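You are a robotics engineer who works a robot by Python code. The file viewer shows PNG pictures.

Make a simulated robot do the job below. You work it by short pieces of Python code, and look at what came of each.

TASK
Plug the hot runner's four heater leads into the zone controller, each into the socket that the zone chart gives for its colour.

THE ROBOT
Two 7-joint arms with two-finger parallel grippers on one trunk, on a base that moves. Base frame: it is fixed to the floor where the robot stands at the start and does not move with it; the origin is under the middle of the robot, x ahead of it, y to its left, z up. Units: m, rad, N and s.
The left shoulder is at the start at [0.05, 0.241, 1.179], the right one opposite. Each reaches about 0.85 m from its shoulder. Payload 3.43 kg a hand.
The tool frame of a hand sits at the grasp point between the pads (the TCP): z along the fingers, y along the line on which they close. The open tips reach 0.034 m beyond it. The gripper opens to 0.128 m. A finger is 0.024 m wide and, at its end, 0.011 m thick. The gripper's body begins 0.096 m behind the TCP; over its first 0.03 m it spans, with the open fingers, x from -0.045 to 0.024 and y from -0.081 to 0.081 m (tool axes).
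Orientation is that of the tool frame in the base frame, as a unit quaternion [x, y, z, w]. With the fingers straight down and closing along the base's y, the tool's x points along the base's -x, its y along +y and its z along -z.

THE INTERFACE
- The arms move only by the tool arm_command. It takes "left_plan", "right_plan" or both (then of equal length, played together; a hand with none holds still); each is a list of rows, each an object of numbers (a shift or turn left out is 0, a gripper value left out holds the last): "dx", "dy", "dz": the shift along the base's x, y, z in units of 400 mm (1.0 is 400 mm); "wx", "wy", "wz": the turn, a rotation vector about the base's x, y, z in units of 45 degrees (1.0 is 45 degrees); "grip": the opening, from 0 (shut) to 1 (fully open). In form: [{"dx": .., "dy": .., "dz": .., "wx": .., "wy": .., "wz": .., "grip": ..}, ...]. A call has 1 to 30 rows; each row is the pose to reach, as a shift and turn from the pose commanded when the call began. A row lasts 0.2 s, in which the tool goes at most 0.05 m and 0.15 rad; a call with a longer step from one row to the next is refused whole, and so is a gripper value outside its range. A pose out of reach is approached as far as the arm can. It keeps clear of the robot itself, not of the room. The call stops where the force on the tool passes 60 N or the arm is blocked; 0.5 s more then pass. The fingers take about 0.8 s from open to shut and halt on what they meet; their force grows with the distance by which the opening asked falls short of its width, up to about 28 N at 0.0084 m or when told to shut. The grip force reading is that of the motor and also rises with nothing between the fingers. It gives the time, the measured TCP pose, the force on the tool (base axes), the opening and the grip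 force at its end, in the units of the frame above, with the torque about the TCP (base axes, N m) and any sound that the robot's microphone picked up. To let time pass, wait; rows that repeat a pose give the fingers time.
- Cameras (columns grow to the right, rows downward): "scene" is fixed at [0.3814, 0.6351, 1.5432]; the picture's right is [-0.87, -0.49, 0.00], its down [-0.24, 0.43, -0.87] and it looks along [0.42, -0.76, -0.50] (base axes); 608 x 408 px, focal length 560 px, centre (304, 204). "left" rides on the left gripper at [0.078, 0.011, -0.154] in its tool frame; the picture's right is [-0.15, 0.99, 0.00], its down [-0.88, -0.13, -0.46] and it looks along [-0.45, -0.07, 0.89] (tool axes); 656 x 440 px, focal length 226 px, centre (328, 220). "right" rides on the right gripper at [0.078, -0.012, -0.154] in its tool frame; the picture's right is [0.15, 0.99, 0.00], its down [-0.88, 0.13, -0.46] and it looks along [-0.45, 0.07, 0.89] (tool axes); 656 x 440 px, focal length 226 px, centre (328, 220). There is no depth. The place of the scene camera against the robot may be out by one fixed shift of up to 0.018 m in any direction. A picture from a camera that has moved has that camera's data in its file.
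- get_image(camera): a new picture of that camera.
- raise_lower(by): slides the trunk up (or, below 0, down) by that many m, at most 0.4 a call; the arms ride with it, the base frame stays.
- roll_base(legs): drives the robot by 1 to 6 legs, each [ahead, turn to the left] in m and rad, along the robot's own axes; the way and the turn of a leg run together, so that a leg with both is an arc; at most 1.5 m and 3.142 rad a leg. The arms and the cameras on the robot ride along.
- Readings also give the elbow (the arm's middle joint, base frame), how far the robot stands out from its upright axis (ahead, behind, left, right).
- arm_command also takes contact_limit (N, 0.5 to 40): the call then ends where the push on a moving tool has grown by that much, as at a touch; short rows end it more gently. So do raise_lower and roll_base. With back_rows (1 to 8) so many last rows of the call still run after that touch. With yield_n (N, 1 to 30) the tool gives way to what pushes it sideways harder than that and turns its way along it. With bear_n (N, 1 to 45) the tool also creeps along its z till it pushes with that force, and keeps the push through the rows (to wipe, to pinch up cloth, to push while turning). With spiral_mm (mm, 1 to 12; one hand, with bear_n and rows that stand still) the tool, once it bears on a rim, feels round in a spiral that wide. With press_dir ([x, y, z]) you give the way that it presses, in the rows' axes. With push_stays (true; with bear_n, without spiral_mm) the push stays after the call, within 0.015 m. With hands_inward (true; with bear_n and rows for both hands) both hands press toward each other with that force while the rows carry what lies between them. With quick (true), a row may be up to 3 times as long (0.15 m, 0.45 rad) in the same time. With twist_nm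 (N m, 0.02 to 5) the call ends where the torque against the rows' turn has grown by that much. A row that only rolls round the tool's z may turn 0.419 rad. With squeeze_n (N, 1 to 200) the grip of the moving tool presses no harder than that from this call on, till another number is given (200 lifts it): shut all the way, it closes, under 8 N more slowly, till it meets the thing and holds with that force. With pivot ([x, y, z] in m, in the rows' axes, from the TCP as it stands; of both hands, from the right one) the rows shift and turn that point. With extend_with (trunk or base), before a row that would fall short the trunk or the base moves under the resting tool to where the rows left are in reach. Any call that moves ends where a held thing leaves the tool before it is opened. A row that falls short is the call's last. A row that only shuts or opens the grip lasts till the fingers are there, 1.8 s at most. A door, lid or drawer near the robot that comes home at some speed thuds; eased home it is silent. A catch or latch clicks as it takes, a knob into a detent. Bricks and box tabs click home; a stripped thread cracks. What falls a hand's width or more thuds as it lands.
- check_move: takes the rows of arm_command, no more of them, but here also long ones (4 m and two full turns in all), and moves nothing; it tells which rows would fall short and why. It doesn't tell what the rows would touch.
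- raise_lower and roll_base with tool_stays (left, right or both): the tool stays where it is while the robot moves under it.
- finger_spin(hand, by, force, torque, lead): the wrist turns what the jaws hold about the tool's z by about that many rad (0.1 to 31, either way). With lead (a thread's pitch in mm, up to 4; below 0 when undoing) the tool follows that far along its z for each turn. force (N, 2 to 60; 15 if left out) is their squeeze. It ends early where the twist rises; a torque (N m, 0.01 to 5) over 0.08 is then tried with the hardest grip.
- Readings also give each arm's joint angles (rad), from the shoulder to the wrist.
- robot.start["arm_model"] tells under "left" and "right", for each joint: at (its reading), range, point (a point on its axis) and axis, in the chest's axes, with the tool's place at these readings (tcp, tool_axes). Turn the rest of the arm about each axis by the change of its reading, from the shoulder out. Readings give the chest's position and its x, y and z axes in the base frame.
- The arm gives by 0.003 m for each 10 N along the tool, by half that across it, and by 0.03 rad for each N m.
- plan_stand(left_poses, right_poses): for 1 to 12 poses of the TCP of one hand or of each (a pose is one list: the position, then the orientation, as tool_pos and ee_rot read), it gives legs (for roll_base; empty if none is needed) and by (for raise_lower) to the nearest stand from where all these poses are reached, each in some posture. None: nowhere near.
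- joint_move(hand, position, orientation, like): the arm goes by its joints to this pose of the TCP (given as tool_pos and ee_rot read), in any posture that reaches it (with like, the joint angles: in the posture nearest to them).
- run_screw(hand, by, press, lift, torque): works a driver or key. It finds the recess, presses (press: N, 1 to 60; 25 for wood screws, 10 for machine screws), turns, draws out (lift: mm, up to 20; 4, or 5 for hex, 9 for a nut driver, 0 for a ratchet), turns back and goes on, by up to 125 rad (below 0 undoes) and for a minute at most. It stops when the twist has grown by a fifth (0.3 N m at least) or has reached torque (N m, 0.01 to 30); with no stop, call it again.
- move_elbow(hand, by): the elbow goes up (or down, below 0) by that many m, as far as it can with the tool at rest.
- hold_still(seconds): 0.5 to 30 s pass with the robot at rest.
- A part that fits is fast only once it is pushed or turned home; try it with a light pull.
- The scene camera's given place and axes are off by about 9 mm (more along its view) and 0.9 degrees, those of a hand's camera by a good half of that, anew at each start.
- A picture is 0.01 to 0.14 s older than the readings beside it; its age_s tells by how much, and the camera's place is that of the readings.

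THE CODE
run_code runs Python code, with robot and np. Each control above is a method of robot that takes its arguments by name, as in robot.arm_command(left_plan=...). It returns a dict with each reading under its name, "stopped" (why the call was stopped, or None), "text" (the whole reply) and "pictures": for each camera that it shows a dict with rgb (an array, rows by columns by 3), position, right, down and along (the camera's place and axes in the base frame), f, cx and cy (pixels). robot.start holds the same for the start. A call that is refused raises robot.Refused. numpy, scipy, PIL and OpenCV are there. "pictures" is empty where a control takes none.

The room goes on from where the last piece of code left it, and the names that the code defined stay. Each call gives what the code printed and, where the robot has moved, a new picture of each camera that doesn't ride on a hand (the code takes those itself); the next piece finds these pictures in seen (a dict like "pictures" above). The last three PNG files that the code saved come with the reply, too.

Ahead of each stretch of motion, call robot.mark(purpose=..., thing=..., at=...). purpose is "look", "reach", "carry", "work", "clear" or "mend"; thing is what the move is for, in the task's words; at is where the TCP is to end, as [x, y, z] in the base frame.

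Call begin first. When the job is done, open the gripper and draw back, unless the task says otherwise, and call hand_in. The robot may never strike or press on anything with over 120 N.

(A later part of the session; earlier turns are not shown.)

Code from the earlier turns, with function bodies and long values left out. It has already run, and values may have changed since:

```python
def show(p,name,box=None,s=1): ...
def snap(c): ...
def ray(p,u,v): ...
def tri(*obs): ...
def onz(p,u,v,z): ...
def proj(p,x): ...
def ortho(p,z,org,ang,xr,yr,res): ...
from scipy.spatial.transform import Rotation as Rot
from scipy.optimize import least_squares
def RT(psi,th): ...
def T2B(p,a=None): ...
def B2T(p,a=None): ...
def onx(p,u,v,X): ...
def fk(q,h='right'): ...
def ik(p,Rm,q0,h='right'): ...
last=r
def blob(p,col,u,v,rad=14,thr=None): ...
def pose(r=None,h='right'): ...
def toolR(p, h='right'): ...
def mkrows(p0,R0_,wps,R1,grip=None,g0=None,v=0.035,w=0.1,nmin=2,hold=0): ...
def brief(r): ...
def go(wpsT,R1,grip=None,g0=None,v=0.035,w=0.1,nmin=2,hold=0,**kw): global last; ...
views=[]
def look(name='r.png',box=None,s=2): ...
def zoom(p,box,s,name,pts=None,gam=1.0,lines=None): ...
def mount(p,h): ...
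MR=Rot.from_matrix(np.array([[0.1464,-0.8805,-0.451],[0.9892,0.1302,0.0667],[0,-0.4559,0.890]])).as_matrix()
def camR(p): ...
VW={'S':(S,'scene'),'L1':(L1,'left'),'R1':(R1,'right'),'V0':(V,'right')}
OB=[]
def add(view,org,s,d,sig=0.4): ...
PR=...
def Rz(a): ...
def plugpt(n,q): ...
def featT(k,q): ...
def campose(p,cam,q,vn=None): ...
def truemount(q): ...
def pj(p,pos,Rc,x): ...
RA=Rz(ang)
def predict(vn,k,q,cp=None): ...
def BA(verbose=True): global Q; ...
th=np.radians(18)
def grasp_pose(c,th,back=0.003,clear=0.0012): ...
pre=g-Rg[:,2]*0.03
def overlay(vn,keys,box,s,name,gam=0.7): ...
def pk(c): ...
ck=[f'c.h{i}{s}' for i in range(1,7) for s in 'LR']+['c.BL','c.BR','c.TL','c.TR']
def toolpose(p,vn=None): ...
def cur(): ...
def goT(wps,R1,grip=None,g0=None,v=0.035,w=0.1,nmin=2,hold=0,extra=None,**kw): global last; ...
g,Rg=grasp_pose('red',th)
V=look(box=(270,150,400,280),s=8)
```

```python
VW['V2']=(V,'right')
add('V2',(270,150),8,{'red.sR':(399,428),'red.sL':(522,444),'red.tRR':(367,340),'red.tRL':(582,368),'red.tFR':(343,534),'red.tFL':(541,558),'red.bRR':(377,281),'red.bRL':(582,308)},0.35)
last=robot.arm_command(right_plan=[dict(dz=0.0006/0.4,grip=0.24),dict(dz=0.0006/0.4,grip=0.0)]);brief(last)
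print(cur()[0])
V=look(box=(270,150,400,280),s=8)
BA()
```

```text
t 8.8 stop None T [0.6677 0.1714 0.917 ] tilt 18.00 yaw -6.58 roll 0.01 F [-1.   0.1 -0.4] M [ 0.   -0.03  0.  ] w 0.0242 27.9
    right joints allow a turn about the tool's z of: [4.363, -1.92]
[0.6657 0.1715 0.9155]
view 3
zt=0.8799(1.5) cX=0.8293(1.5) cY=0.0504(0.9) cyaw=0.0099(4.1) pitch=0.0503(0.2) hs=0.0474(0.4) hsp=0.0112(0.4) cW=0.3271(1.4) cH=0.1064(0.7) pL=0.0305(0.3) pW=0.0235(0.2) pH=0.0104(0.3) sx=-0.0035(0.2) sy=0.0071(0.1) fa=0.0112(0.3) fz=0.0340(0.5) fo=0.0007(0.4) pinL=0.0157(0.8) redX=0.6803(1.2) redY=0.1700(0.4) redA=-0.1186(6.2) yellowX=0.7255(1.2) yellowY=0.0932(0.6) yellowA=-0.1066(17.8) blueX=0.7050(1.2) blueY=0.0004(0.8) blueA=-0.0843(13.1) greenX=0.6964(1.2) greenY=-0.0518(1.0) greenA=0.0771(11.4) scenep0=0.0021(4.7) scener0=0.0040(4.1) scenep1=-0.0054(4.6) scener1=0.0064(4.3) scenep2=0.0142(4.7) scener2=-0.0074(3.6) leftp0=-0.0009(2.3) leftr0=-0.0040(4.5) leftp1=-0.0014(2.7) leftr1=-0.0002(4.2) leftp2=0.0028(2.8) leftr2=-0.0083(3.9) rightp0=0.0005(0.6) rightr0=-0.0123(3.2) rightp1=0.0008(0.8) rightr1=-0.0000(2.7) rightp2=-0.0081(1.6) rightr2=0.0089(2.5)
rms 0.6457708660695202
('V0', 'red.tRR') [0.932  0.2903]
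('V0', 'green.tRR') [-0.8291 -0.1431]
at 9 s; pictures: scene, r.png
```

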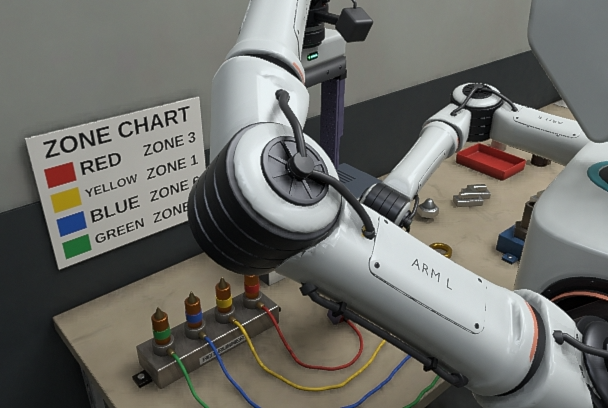

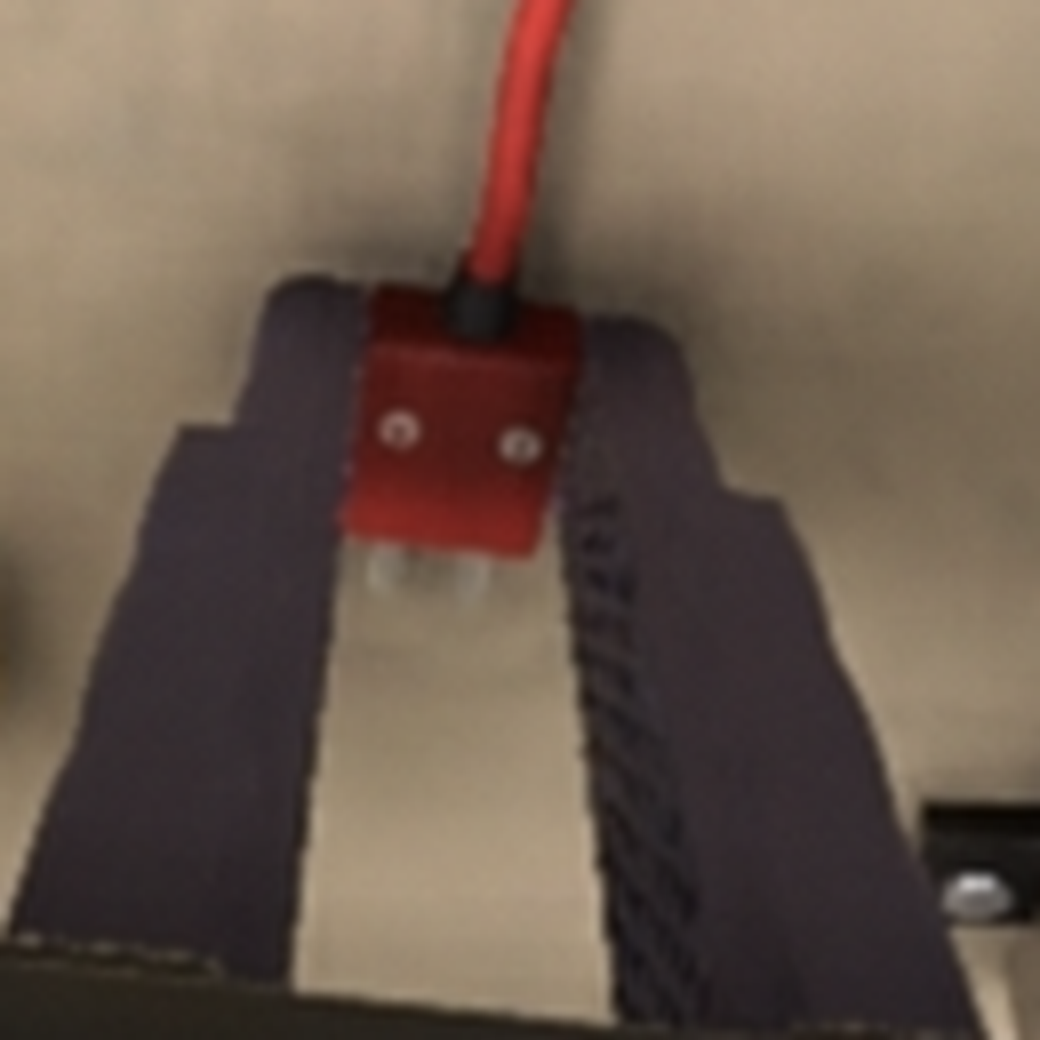

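```python
def hold_from_world(c,p):
    tp,tR=toolpose(p)
    ctr=np.array([Q[c+'X'],Q[c+'Y'],Q['zt']+Q['pH']/2])
    hp=tR.T@(ctr-tp)
    # the plug's y lies along the closing line, its x is level
    y=tR[:,1];x=np.cross(y,[0,0,1.]);x/=np.linalg.norm(x);z=np.cross(x,y)
    return hp,tR.T@np.array([x,y,z]).T
HP,HR=hold_from_world('red',V);print(HP,HR)
def sock(i): return featT(f'c.h{i}C',Q)
def tool_for(ctr,Rp): 
    Rt=Rp@HR.T;return np.array(ctr)-Rt@HP,Rt
def front(i,gap):  # plug centre when the body's front stands `gap` before the face
    return sock(i)-Rz(Q['cyaw'])@[Q['pL']/2+gap,0,0]
Rp=Rz(Q['cyaw'])
t1,Rt=tool_for(front(3,0.032),Rp);print(sock(3),t1)
p0,_=cur()
robot.mark(purpose="carry",thing="red heater lead's plug to zone 3",at=T2B(tool_for(front(3,0),Rp)[0]).tolist())
goT([p0+[0.008,0,0.035],[0.735,0.135,t1[2]+0.012],t1],Rt,v=0.025)
V=look()
zoom(V,(250,150,400,280),8,'a.png',gam=0.7)
```

```text
[-0.0046  0.0001  0.0334] [[-0.9507 -0.     -0.3101]
 [-0.      1.      0.    ]
 [ 0.3101 -0.     -0.9507]]
[0.8291 0.0756 0.9274] [0.7671 0.0748 0.9577]
t 11.0 stop None T [0.7678 0.0746 0.9572] tilt 17.53 yaw 0.53 roll -0.04 F [ 1.2 -0.2 -0.4] M [ 0.01  0.01 -0.03] w 0.0242 27.6
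    right joints allow a turn about the tool's z of: [4.887, -1.396]
  cam-derived [0.768  0.0743 0.9582] rot err deg [-0.15  0.28 -0.07] pos err mm [ 0.9 -0.5  0.5]
view 4
at 11 s; pictures: scene, r.png, a.png
```

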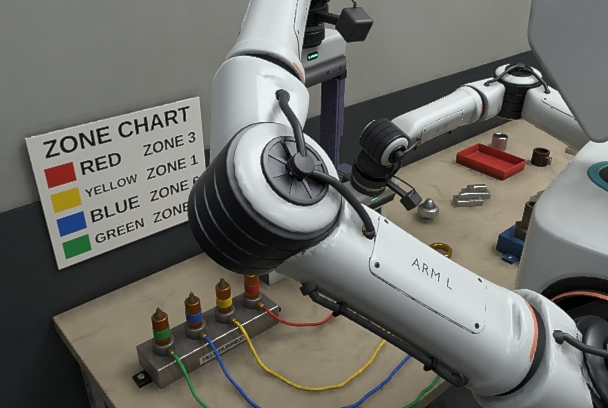

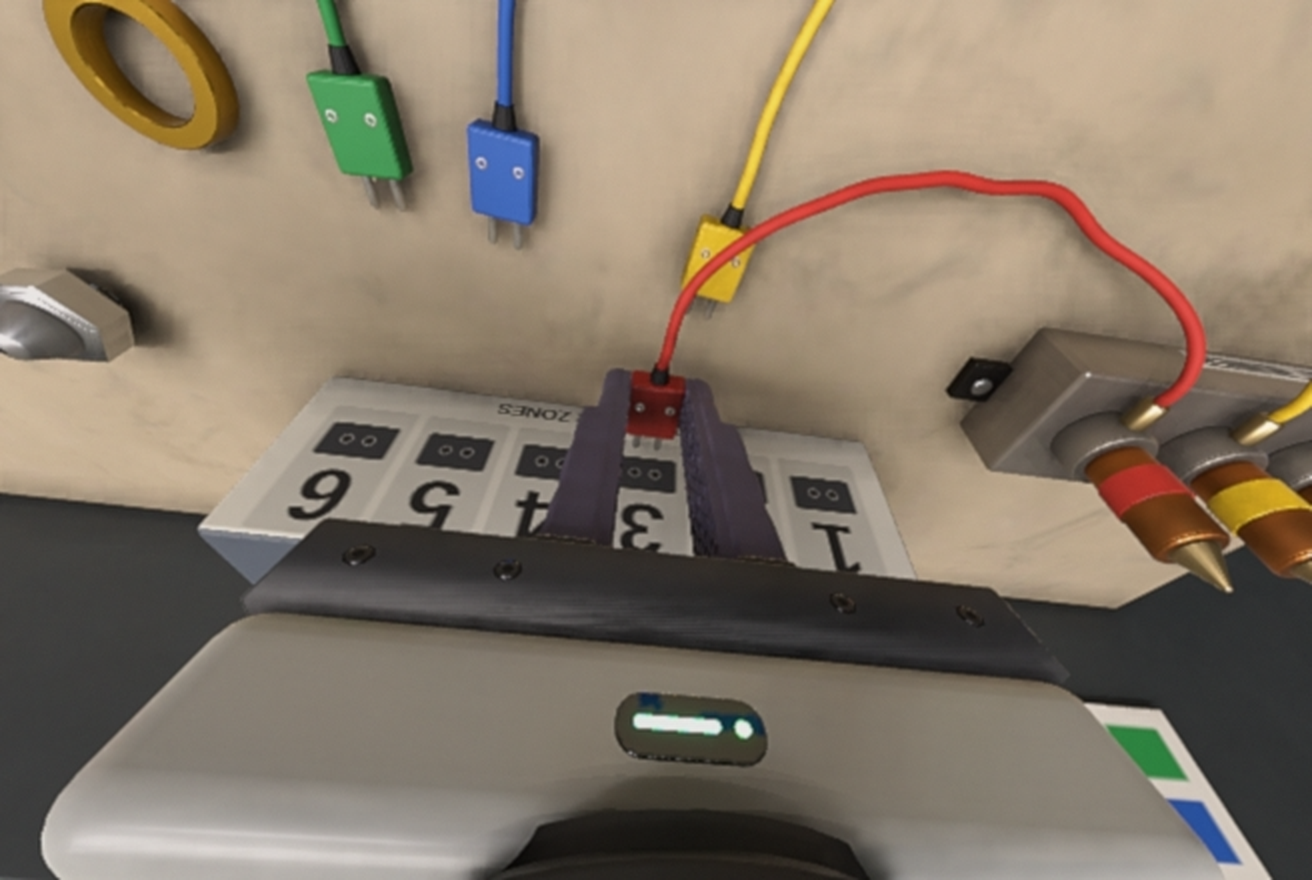

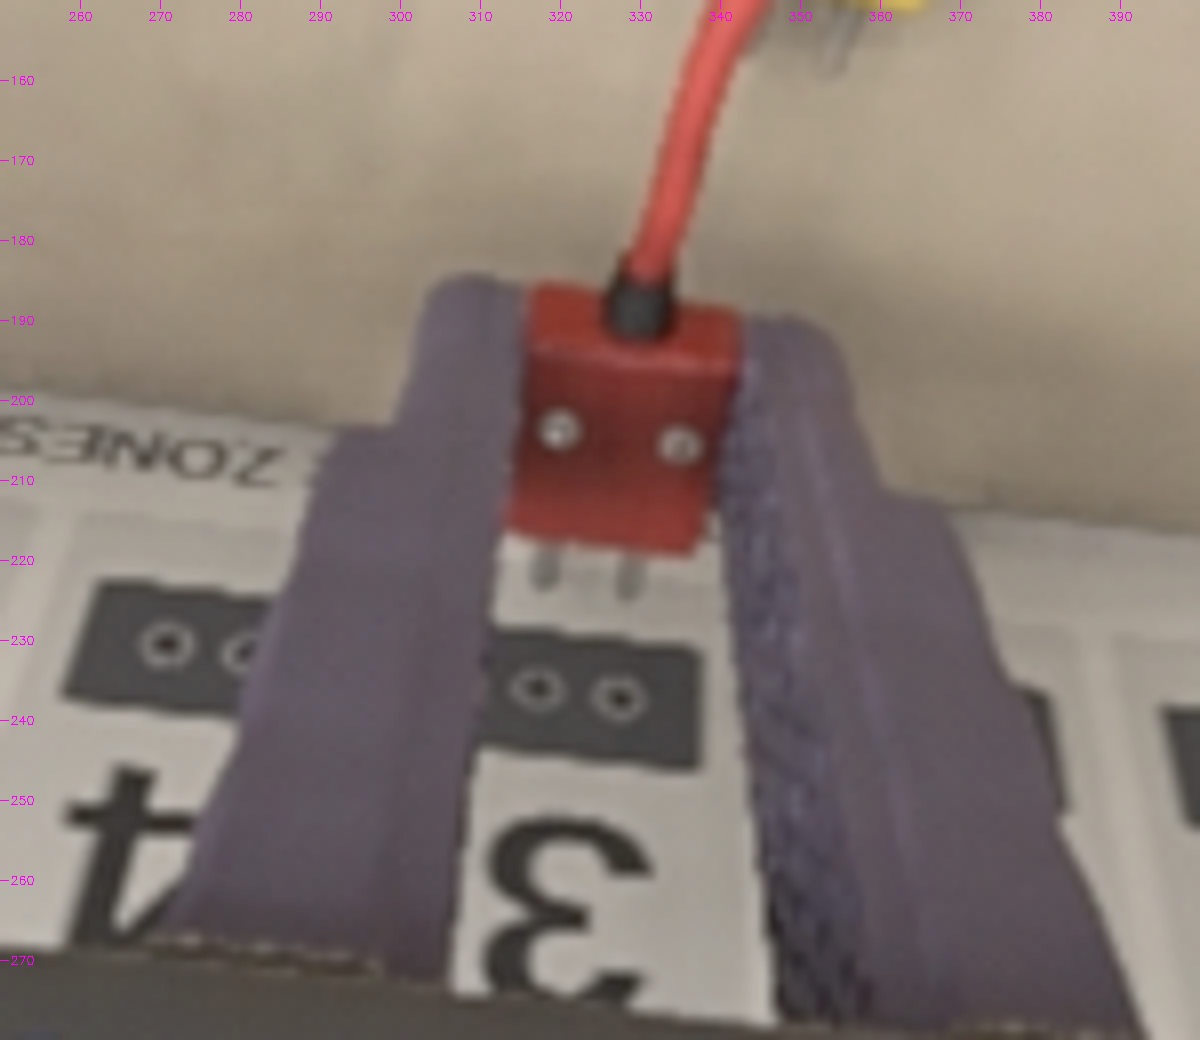

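```python
from scipy.ndimage import map_coordinates,gaussian_filter
from scipy.optimize import minimize
def gray(p): return p['rgb'].astype(float).mean(2)
def samp(G,uv): return map_coordinates(G,[uv[:,1]-.5,uv[:,0]-.5],order=3,mode='nearest',prefilter=False)
from scipy.ndimage import spline_filter
def refine(vn,k,start=None,rng=2.5):
    p,cam=VW[vn];G=spline_filter(gray(p));pos,Rc=campose(p,cam,Q,vn);c=featT(k,Q)
    a=np.linspace(0,2*np.pi,24,endpoint=False)
    def circ(r,plane):
        d=np.c_[0*a,np.cos(a),np.sin(a)] if plane=='x' else np.c_[np.cos(a),np.sin(a),0*a]
        return np.array([pj(p,pos,Rc,RA@(c+r*x)) for x in d])
    c0=pj(p,pos,Rc,RA@c)
    if k[0]=='c': sets=[(circ(0.0027,'x'),1),(circ(0.0006,'x'),-0.5),(circ(0.0048,'x'),-0.5)]
    else: sets=[(circ(0.0013,'z'),1),(circ(0.0032,'z'),-1)]
    f=lambda d:-sum(w*samp(G,s+d).mean() for s,w in sets)
    d0=np.zeros(2) if start is None else np.array(start)-c0
    gr=[d0+[i,j] for i in np.arange(-rng,rng+.1,.5) for j in np.arange(-rng,rng+.1,.5)]
    d=min(gr,key=f);r=minimize(f,d,method='Nelder-Mead',options=dict(initial_simplex=[d,d+[.3,0],d+[0,.3]],xatol=.01))
    return c0+r.x,r.x,-r.fun
def auto(vn,keys,sig=0.25,rng=2.5):
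    global OB
    for k in keys:
        uv,d,sc=refine(vn,k,rng=rng);print(vn,k,uv.round(2),d.round(2),round(sc,1))
        OB=[o for o in OB if o[:2]!=(vn,k)];OB.append((vn,k,uv[0],uv[1],sig))
VW['V4']=(V,'right')
auto('V4',['c.h1L','c.h1R','c.h3L','c.h3R','c.h4R','c.h5L','c.h5R','c.h6L','c.h6R','green.sL','green.sR','blue.sL','blue.sR','yellow.sR'],rng=3)
auto('V0',['c.h1L','c.h1R','c.h2L','c.h2R','c.h4R','c.h5L','c.h5R','c.h6L','c.h6R'],rng=1)
zoom(V,(140,10,400,170),5,'a.png',[predict('V4',k,Q) for k in pk('yellow')+pk('blue')+pk('green')],gam=0.7)
zoom(V,(90,180,470,290),3,'b.png',[o[2:4] for o in OB if o[0]=='V4'],gam=0.7)
```

```text
V4 c.h1L [416.12 247.54] [-0.45  1.12] 34.8
V4 c.h1R [406.87 246.52] [-0.01  1.25] 34.9
V4 c.h3L [327.49 237.33] [-0.01  1.44] 33.9
V4 c.h3R [317.3  236.09] [0.01 1.41] 30.3
V4 c.h4R [270.94 230.57] [0.28 1.4 ] 41.2
V4 c.h5L [233.59 226.36] [0.06 1.56] 40.8
V4 c.h5R [222.9  225.09] [0.16 1.57] 35.8
V4 c.h6L [184.56 220.53] [-0.02  1.52] 44.8
V4 c.h6R [173.51 219.32] [0.04 1.62] 44.2
V4 green.sL [185.28  59.93] [-0.31  2.7 ] 75.7
V4 green.sR [165.51  57.72] [-0.57  2.18] 72.6
V4 blue.sL [259.13  86.37] [-0.19  1.96] 63.7
V4 blue.sR [240.66  81.47] [-0.06  1.93] 62.9
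V4 yellow.sR [354.1  128.24] [1.24 3.54] 19.4
V0 c.h1L [333.92 261.88] [-0.06  0.28] 19.2
V0 c.h1R [327.02 260.96] [-0.32  0.08] 20.7
V0 c.h2L [303.96 258.22] [ 0.01 -0.12] 20.0
V0 c.h2R [297.07 257.85] [-0.12  0.24] 20.2
V0 c.h4R [235.45 251.02] [-0.02  0.1 ] 19.4
V0 c.h5L [210.93 248.18] [-0.03 -0.09] 17.8
V0 c.h5R [203.84 247.66] [-0.03  0.17] 16.5
V0 c.h6L [178.88 244.94] [-0.09  0.14] 19.6
V0 c.h6R [171.78 244.12] [0.01 0.11] 26.2
at 11 s; pictures: a.png, b.png
```

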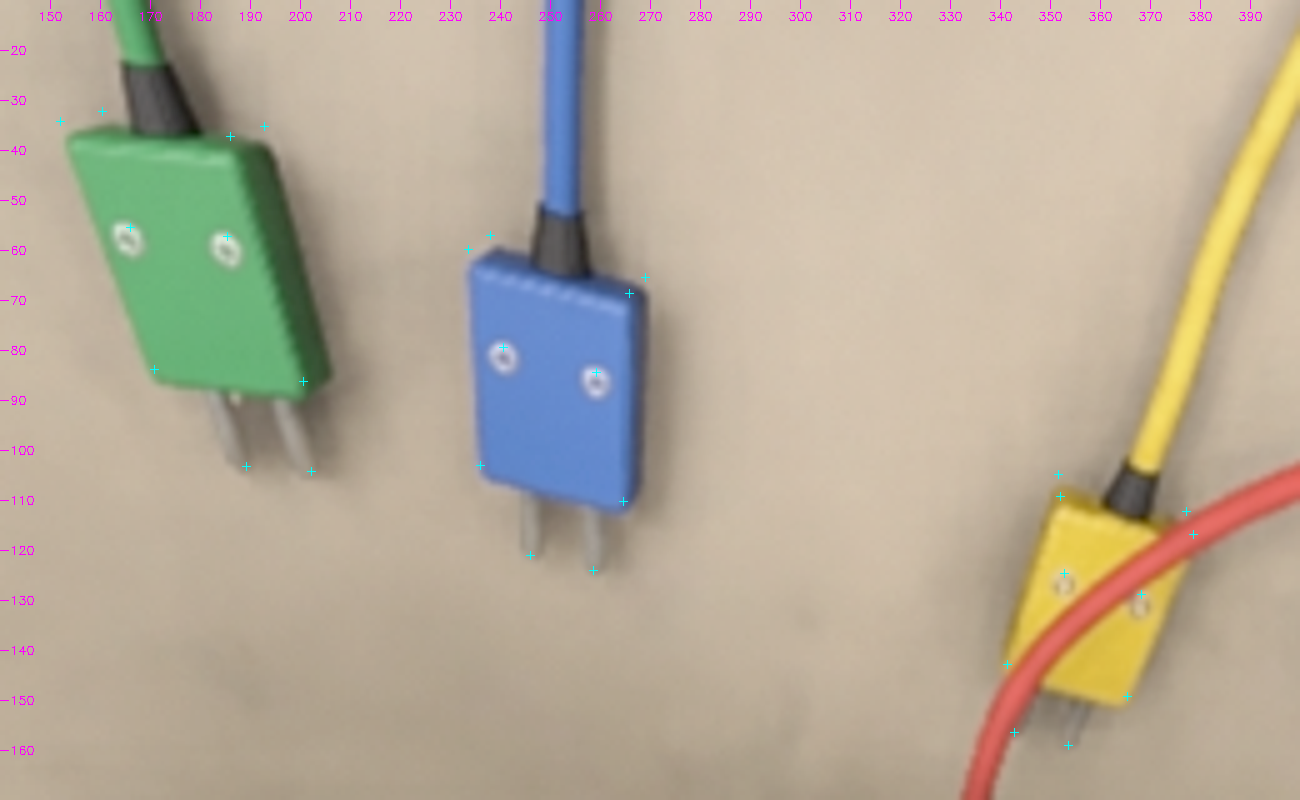

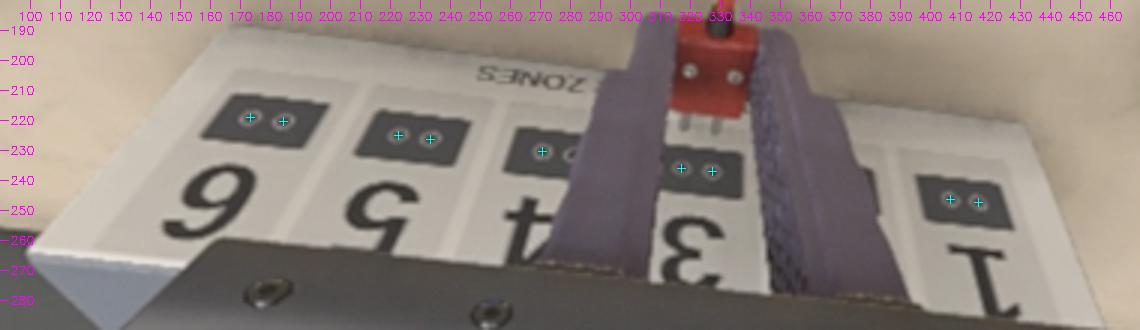

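```python
OB=[o for o in OB if o[:2]!=('V4','yellow.sR')]
add('V4',(140,10),5,{'yellow.sR':(1064,584),'yellow.sL':(1140,606),'yellow.tFL':(1127,708),'yellow.tRR':(1056,505),'blue.tRR':(468,268),'blue.tRL':(628,305),'blue.tFR':(479,477),'blue.tFL':(623,517),'green.tRR':(64,141),'green.tRL':(231,155),'green.tFR':(154,385),'green.tFL':(302,402),'green.bFL':(333,376),'green.bRL':(270,143)},0.5)
add('V4',(140,10),5,{'blue.pR':(531,561),'blue.pL':(593,574),'green.pR':(240,466),'green.pL':(306,473)},0.8)
add('V4',(90,180),3,{'c.BR':(228,24),'c.TR':(26,252),'c.BL':(1022,124)},0.6)
for vn in ('V0','V1','V2','V4'):
    for i in range(3): PR[f'{vn}p{i}']=(0,0.0003);PR[f'{vn}r{i}']=(0,0.0008)
BA()
print(truemount(Q))
Vg=views[3]
HP,HR=hold_from_world('red',Vg);print(HP)
def heldpt(n): return HP+HR@plugpt(n,Q)
def heldpx(n): return pj(V,*truemount(Q),heldpt(n))
for n,o in (('sR',(559,429)),('sL',(681,445)),('pR',(544,590)),('pL',(627,601)),('tFR',(503,533)),('tFL',(694,557))):
    print(n,heldpx(n),np.array(o)/8+[250,150])
tp,tR=toolpose(V,'V4')
print('pin tips',tp+tR@(heldpt('pL')+heldpt('pR'))/2,'socket',sock(3))
```

```text
zt=0.8795(1.2) cX=0.8308(1.1) cY=0.0506(0.5) cyaw=0.0111(2.8) pitch=0.0505(0.1) hs=0.0478(0.3) hsp=0.0111(0.2) cW=0.3280(0.9) cH=0.1069(0.5) pL=0.0308(0.2) pW=0.0236(0.2) pH=0.0106(0.2) sx=-0.0039(0.1) sy=0.0071(0.1) fa=0.0112(0.2) fz=0.0340(0.5) fo=0.0008(0.4) pinL=0.0143(0.4) redX=0.6811(1.0) redY=0.1701(0.3) redA=-0.1168(5.8) yellowX=0.7267(1.0) yellowY=0.0932(0.3) yellowA=-0.1038(12.1) blueX=0.7063(1.0) blueY=0.0001(0.4) blueA=-0.0819(7.0) greenX=0.6979(1.0) greenY=-0.0525(0.5) greenA=0.0684(6.3) scenep0=0.0032(4.2) scener0=0.0036(3.9) scenep1=-0.0064(4.4) scener1=0.0043(3.8) scenep2=0.0107(3.9) scener2=-0.0082(3.3) leftp0=-0.0003(2.2) leftr0=-0.0039(4.4)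 leftp1=-0.0008(2.7) leftr1=0.0003(4.1) leftp2=0.0016(2.6) leftr2=-0.0100(3.5) rightp0=0.0002(0.4) rightr0=-0.0122(2.3) rightp1=0.0008(0.6) rightr1=0.0017(1.8) rightp2=-0.0083(1.5) rightr2=0.0081(1.8)
rms 0.7147637548579231
('V0', 'red.tRR') [0.919  0.3848]
('V0', 'green.tRR') [-0.8743 -0.0588]
('V0', 'green.bFL') [0.0896 0.825 ]
('V4', 'green.tFL') [ 0.1878 -1.0398]
(array([ 0.08  , -0.0123, -0.1615]), array([[ 0.14  , -0.876 , -0.4615],
       [ 0.9901,  0.1214,  0.07  ],
       [-0.0053, -0.4667,  0.8844]]))
[-0.0052  0.0004  0.034 ]
sR [320.0884 204.0003] [319.875 203.625]
sL [335.5049 205.9629] [335.125 205.625]
pR [318.3579 224.5466] [318.   223.75]
pL [328.9888 225.831 ] [328.375 225.125]
tFR [313.1447 217.8376] [312.875 216.625]
tFL [337.1177 220.7795] [336.75  219.625]
pin tips [0.8125 0.0749 0.9268] socket [0.8305 0.0758 0.9272]
at 11 s; pictures: none, as the robot has not moved
```

```python
def fit_held(obs,HP0,HR0,pitch=False):
    mp,mr=truemount(Q)
    def f(x):
        R=HR0@Rot.from_euler('y',x[3]).as_matrix()
        r=[(pj(V,mp,mr,HP0+x[:3]+R@plugpt(n,Q))-uv)/0.35 for n,uv in obs.items()]
        return np.r_[np.concatenate(r),(HR0.T@x[:3])/[0.001,0.001,0.0004],x[3]/(0.1 if pitch else 0.004)]
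    r=least_squares(f,np.zeros(4),x_scale=0.001);print('held shift (plug axes, mm)',HR0.T@r.x[:3]*1000,'pitch',np.degrees(r.x[3]),'res',np.abs(r.fun).max())
    return HP0+r.x[:3],HR0@Rot.from_euler('y',r.x[3]).as_matrix()
HP,HR=fit_held({n:np.array(o)/8+[250,150] for n,o in (('sR',(559,429)),('sL',(681,445)),('pR',(544,592)),('pL',(627,603)))},HP,HR)
Rp=Rz(Q['cyaw'])
t2,Rt=tool_for(front(3,0.0175),Rp)
goT([t2],Rt,v=0.01,contact_limit=4)
V=look();VW['V5']=(V,'right')
zoom(V,(280,175,370,255),12,'a.png',[heldpx('pL'),heldpx('pR'),predict('V5','c.h3L',Q),predict('V5','c.h3R',Q)],gam=0.7)
auto('V5',['c.h1L','c.h1R','c.h4R','c.h5L','c.h5R','c.h6L','c.h6R','blue.sL','blue.sR'],rng=1.5)
```

```text
held shift (plug axes, mm) [-0.3623 -0.4182 -0.1089] pitch 0.04322672286085098 res 0.765515639750447
t 12.0 stop None T [0.783  0.0763 0.9588] tilt 18.08 yaw 0.32 roll 0.21 F [ 0.3 -0.1 -0.4] M [ 0.06  0.02 -0.01] w 0.0242 27.7
    right joints allow a turn about the tool's z of: [4.887, -1.222]
  cam-derived [0.7816 0.0756 0.9575] rot err deg [-0.02 -0.18 -0.36] pos err mm [-0.9  0.3 -0.5]
view 5
V5 c.h1L [420.07 238.4 ] [-0.71 -0.6 ] 38.7
V5 c.h1R [410.17 237.25] [-0.64 -0.6 ] 35.9
V5 c.h4R [268.56 220.99] [-0.48 -0.39] 35.9
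V5 c.h5L [229.58 216.53] [-0.64 -0.35] 45.6
V5 c.h5R [218.46 215.37] [-0.62 -0.22] 43.3
V5 c.h6L [178.43 210.63] [-0.7  -0.32] 46.8
V5 c.h6R [166.71 209.43] [-0.95 -0.18] 47.2
V5 blue.sL [254.17  63.95] [-0.8  -0.64] 77.2
V5 blue.sR [234.44  58.81] [-0.62 -0.48] 74.6
at 12 s; pictures: scene, r.png, a.png
```

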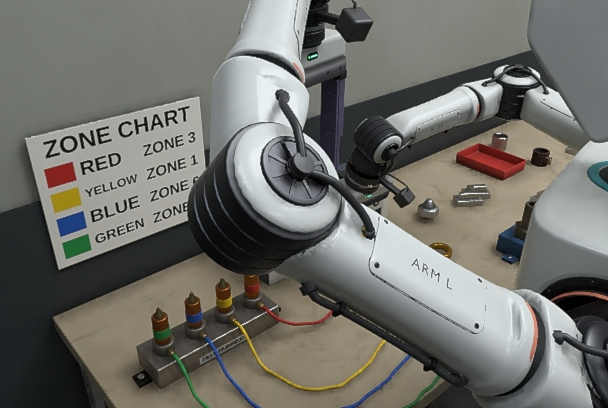

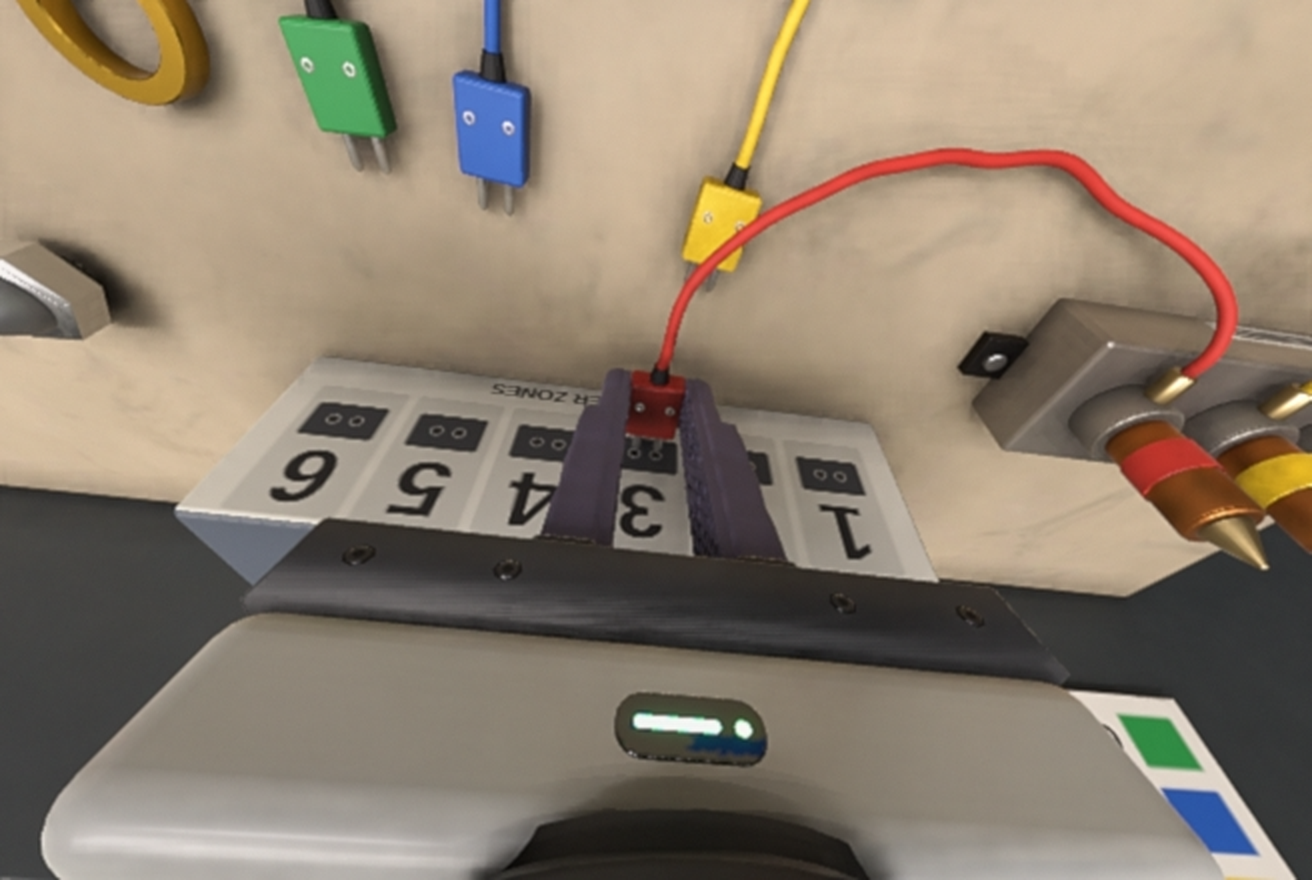

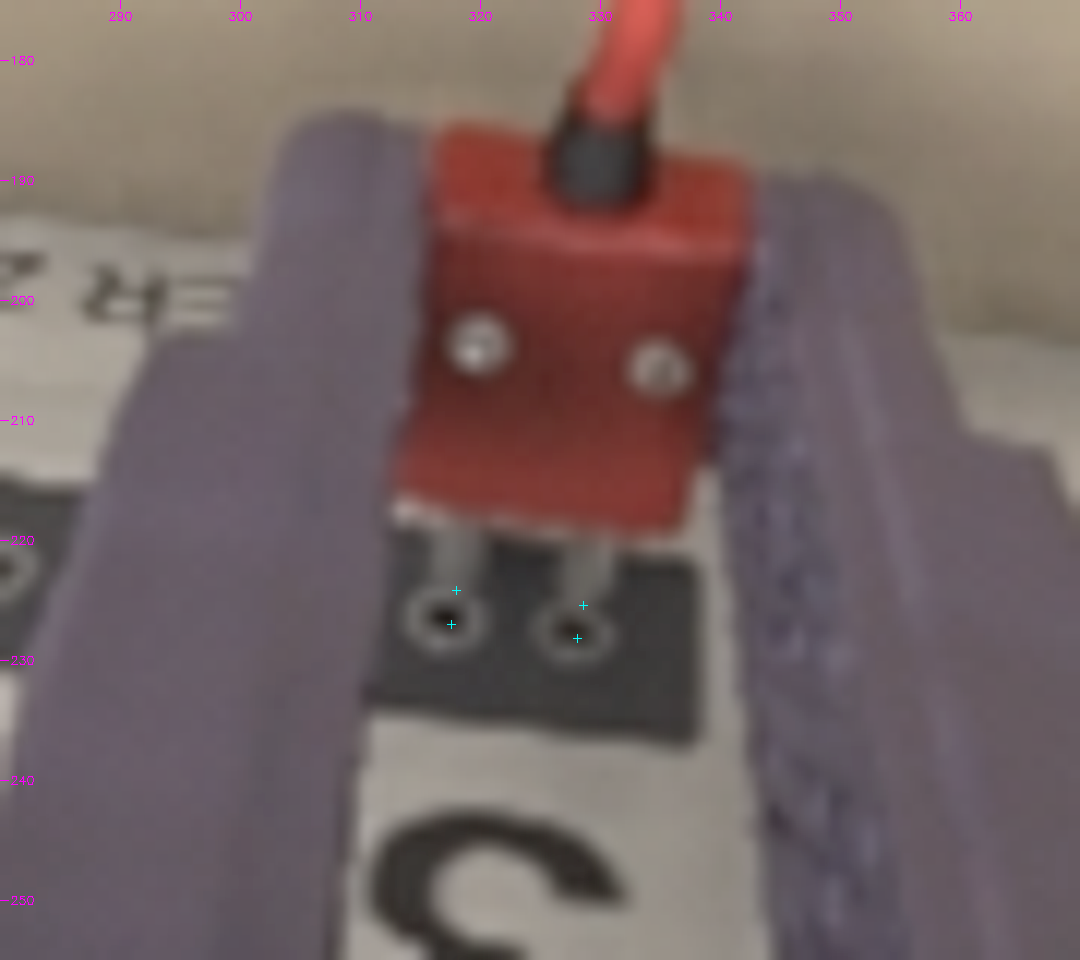

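```python
def setnoise(vn):
    for i in range(3): PR[f'{vn}p{i}']=(0,0.0005);PR[f'{vn}r{i}']=(0,0.0015)
for vn in ('V0','V1','V2','V4','V5'): setnoise(vn)
add('V5',(280,175),12,{'c.h3R':(444,619),'c.h3L':(574,634)},0.25)
BA(False);print({k:round(Q[k],4) for k in ('zt','cX','cY','cyaw','hs','pitch')})
HP,HR=hold_from_world('red',Vg)
HP,HR=fit_held({n:np.array(o)/8+[250,150] for n,o in (('sR',(559,429)),('sL',(681,445)),('pR',(544,592)),('pL',(627,603)))},HP,HR)
def pinerr(vn,i):
    tp,tR=toolpose(VW[vn][0],vn)
    e=Rz(Q['cyaw']).T@(sock(i)-(tp+tR@(heldpt('pL')+heldpt('pR'))/2))
    print('socket - pin tips (mm)',e*1000,'plug rot (deg)',np.degrees(Rot.from_matrix(Rz(Q['cyaw']).T@tR@HR).as_rotvec()))
    return e
e=pinerr('V5',3)
def shift(ds,grip=None,**kw):
    global last
    rows=[]
    for d in ds:
        b=RA@Rz(Q['cyaw'])@np.array(d[:3])/0.4
        row=dict(dx=float(b[0]),dy=float(b[1]),dz=float(b[2]))
        if grip is not None: row['grip']=grip
        rows.append(row)
    last=robot.arm_command(right_plan=rows,**kw);brief(last);return last
robot.mark(purpose="work",thing="red heater lead's plug into zone 3",at=T2B(tool_for(front(3,0),Rp)[0]).tolist())
D=e[0]+Q['pinL']
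shift([[x,e[1],e[2]] for x in np.arange(0.002,D+0.004,0.002)],contact_limit=10)
V=look(box=(280,175,370,255),s=12)
tp,tR=toolpose(V);print('gap',sock(3)-(tp+tR@(HP+HR@[Q['pL']/2,0,0])))
```

```text
{'zt': np.float64(0.8795), 'cX': np.float64(0.8301), 'cY': np.float64(0.0504), 'cyaw': np.float64(0.009), 'hs': np.float64(0.0477), 'pitch': np.float64(0.0504)}
held shift (plug axes, mm) [-0.2647 -0.3587 -0.0845] pitch 0.036712188529213194 res 0.8656964426927516
socket - pin tips (mm) [ 3.6224 -0.6004  0.2378] plug rot (deg) [ 0.0656 -0.1699 -0.2164]
t 14.4 stop stopped in row 9 (right hand): the force on the tool changed by as much as was asked; the commanded pose now lies on the row's line, as far along as the tool got T [0.7937 0.0762 0.9604] tilt 17.94 yaw 0.58 roll 0.27 F [-1.9  2.2  3.2] M [ 0.02 -0.06 -0.01] w 0.0238 27.8
    right joints allow a turn about the tool's z of: [5.061, -1.222]
    stopped in row 9 (right hand): the force on the tool changed by as much as was asked; the commanded pose now lies on the row's line, as far along as the tool got
view 6
gap [ 0.0064 -0.0009 -0.0024]
at 14 s; pictures: scene, r.png
```

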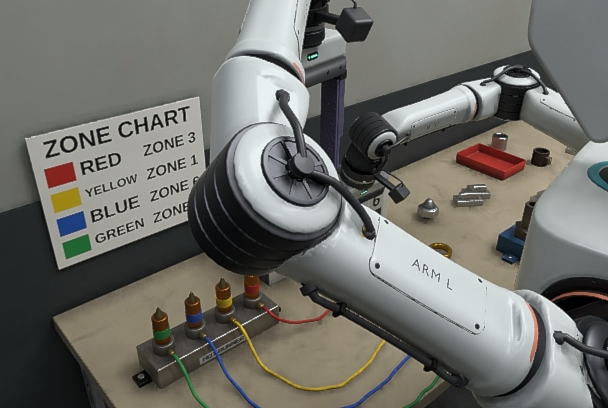

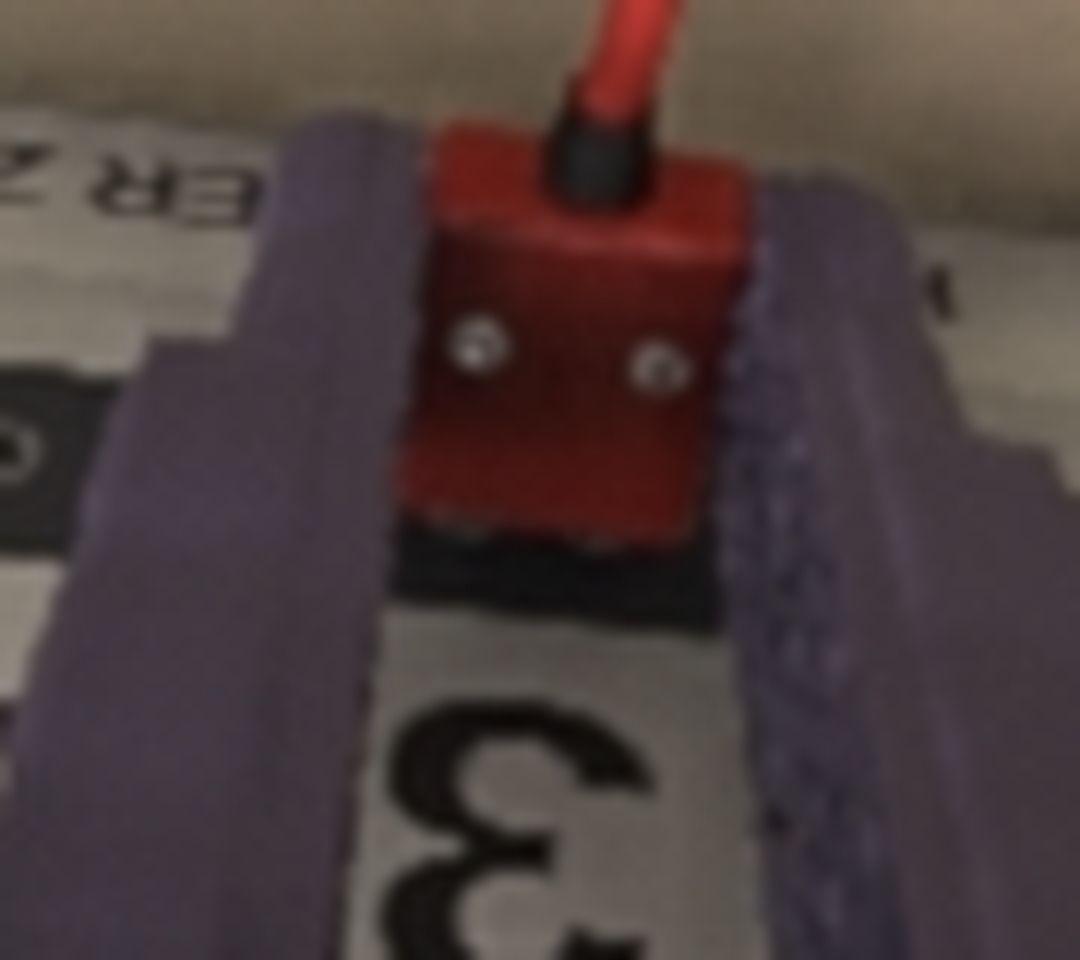

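```python
VW['V6']=(V,'right');setnoise('V6')
auto('V6',['c.h1L','c.h1R','c.h4R','c.h5L','c.h5R','c.h6L','c.h6R','blue.sL','blue.sR','green.sL','green.sR'],rng=2)
BA(False);print({k:round(Q[k],4) for k in ('zt','cX','cY','cyaw','hs','pitch')})
e=pinerr('V5',3);e=pinerr('V6',3)
print(toolpose(VW['V5'][0],'V5')[0],toolpose(V,'V6')[0])
for v in views[-3:]: print(v['r']['chest position'],v['r']['right_wrist_force'],fk(v['r']['right_joint angles'])[0])
```

```text
V6 c.h1L [424.6  230.05] [1.13 0.17] 28.3
V6 c.h1R [414.23 228.69] [0.94 0.05] 29.4
V6 c.h4R [268.79 211.41] [0.83 0.28] 37.4
V6 c.h5L [228.52 206.49] [0.67 0.2 ] 43.1
V6 c.h5R [217.01 205.2 ] [0.75 0.31] 35.3
V6 c.h6L [175.38 200.15] [0.61 0.26] 39.2
V6 c.h6R [163.52 198.68] [0.73 0.24] 42.1
V6 blue.sL [254.81  43.2 ] [ 0.68 -0.33] 80.2
V6 blue.sR [234.29  37.46] [ 0.84 -0.17] 81.0
V6 green.sL [171.56  10.71] [0.48 0.29] 79.8
V6 green.sR [149.48   7.91] [ 0.41 -0.17] 76.9
{'zt': np.float64(0.8797), 'cX': np.float64(0.83), 'cY': np.float64(0.0507), 'cyaw': np.float64(0.0099), 'hs': np.float64(0.0477), 'pitch': np.float64(0.0504)}
socket - pin tips (mm) [ 3.5592 -0.5766  0.3216] plug rot (deg) [ 0.0741 -0.1715 -0.2526]
socket - pin tips (mm) [-8.2301 -0.1704 -1.8633] plug rot (deg) [0.2045 0.132  0.0247]
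[0.7814 0.0762 0.9577] [0.7934 0.0756 0.9601]
[0.2603, -0.0209, 1.1799] [1.1, -0.6, -0.4] [ 0.5066 -0.1008 -0.2209]
[0.2603, -0.0207, 1.1799] [0.2, -0.2, -0.4] [ 0.5207 -0.1026 -0.2208]
[0.26, -0.0205, 1.1799] [-1.0, 2.7, 3.2] [ 0.532  -0.1059 -0.2197]
at 14 s; pictures: none, as the robot has not moved
```

```python
shift([[x,0.0003,0.001] for x in np.arange(0.0015,0.0111,0.0015)],contact_limit=20)
V=look(box=(280,175,370,255),s=12)
def quick(V,i,keys,rng=2.5):
    vn='V%d'%(len(views)-1);VW[vn]=(V,'right');setnoise(vn)
    ds=[]
    for k in keys:
        uv,d,sc=refine(vn,k,rng=rng);ds.append((k,uv,d,sc))
    md=np.median([x[2] for x in ds],axis=0)
    good=[x for x in ds if np.abs(x[2]-md).max()<0.9 and x[3]>12]
    print(vn,'median px shift',md,'used',[x[0] for x in good])
    OB[:]=[o for o in OB if o[0]!=vn]
    for k,uv,d,sc in good: OB.append((vn,k,uv[0],uv[1],0.25))
    BA(False);print({k:round(float(Q[k]),4) for k in ('zt','cX','cY','cyaw','hs','pitch')})
    e=pinerr(vn,i);print('body gap mm',(e[0]+Q['pinL'])*1000);return e
e=quick(V,3,['c.h1L','c.h1R','c.h4R','c.h5L','c.h5R','c.h6L','c.h6R','blue.sL','blue.sR'])
```

```text
t 16.1 stop None T [0.7979 0.0772 0.9618] tilt 17.56 yaw 0.74 roll -0.18 F [-11.5   0.6   1.4] M [0.04 0.24 0.03] w 0.0238 28.3
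    right joints allow a turn about the tool's z of: [5.061, -1.222]
    heard: snap
view 7
V7 median px shift [ 0.3605 -1.2338] used ['c.h1L', 'c.h1R', 'c.h4R', 'c.h5L', 'c.h5R', 'c.h6L', 'c.h6R']
{'zt': 0.8799, 'cX': 0.8296, 'cY': 0.0507, 'cyaw': 0.0096, 'hs': 0.0476, 'pitch': 0.0503}
socket - pin tips (mm) [-12.8968  -0.4086  -1.6564] plug rot (deg) [-0.2636  0.517   0.2141]
body gap mm 1.372363373297209
at 16 s; pictures: scene, r.png
```

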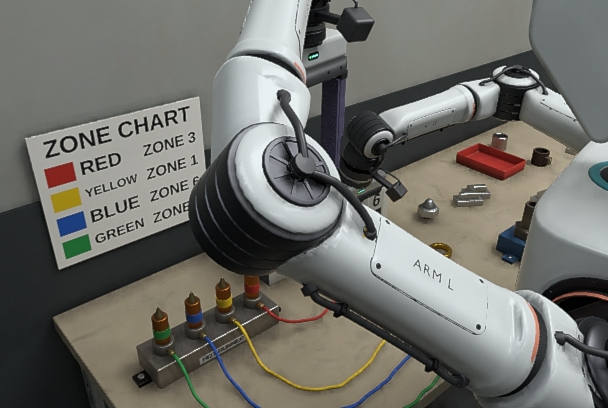

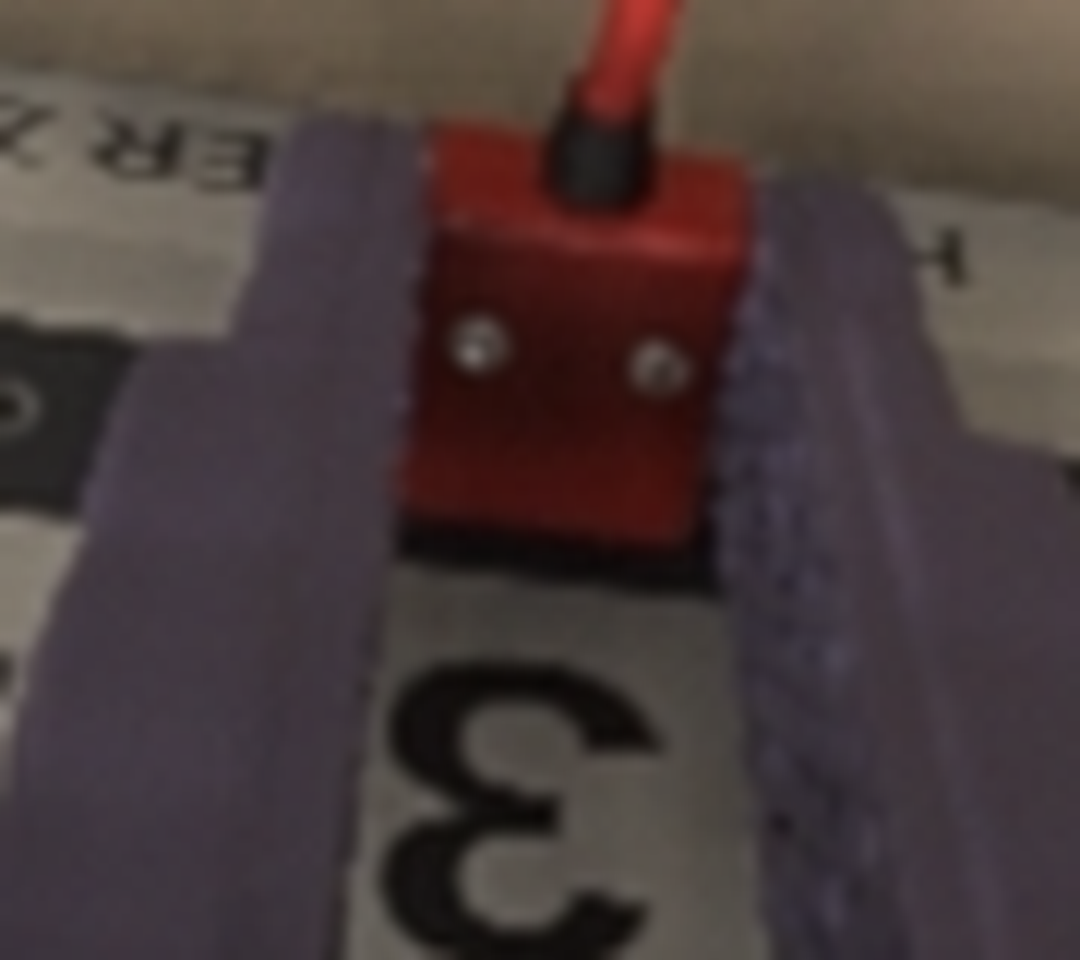

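```python
shift([[-0.003,0,0],[-0.0055,0,0],[-0.007,0,0],[-0.007,0,0],[-0.007,0,0]])
V=look(box=(280,175,370,255),s=12)
e=quick(V,3,['c.h1L','c.h1R','c.h4R','c.h5L','c.h5R','c.h6L','c.h6R','blue.sL','blue.sR'])
show(V,'a.png',s=2)
Lp=snap('left');show(Lp,'l.png',box=(110,110,330,300),s=5)
```

```text
t 17.1 stop None T [0.7972 0.0768 0.9598] tilt 18.47 yaw 0.74 roll -0.02 F [ 2.4  2.3 -0.1] M [ 0.06 -0.02  0.09] w 0.0238 27.7
    right joints allow a turn about the tool's z of: [5.061, -1.222]
view 8
V8 median px shift [ 0.1409 -0.5898] used ['c.h1L', 'c.h1R', 'c.h4R', 'c.h5L', 'c.h5R', 'c.h6L', 'c.h6R']
{'zt': 0.88, 'cX': 0.8293, 'cY': 0.0508, 'cyaw': 0.0096, 'hs': 0.0476, 'pitch': 0.0503}
socket - pin tips (mm) [-12.81    -0.3731  -1.7638] plug rot (deg) [-0.0315 -0.2666  0.1307]
body gap mm 1.442654390347497
at 17 s; pictures: scene, r.png, a.png, l.png
```

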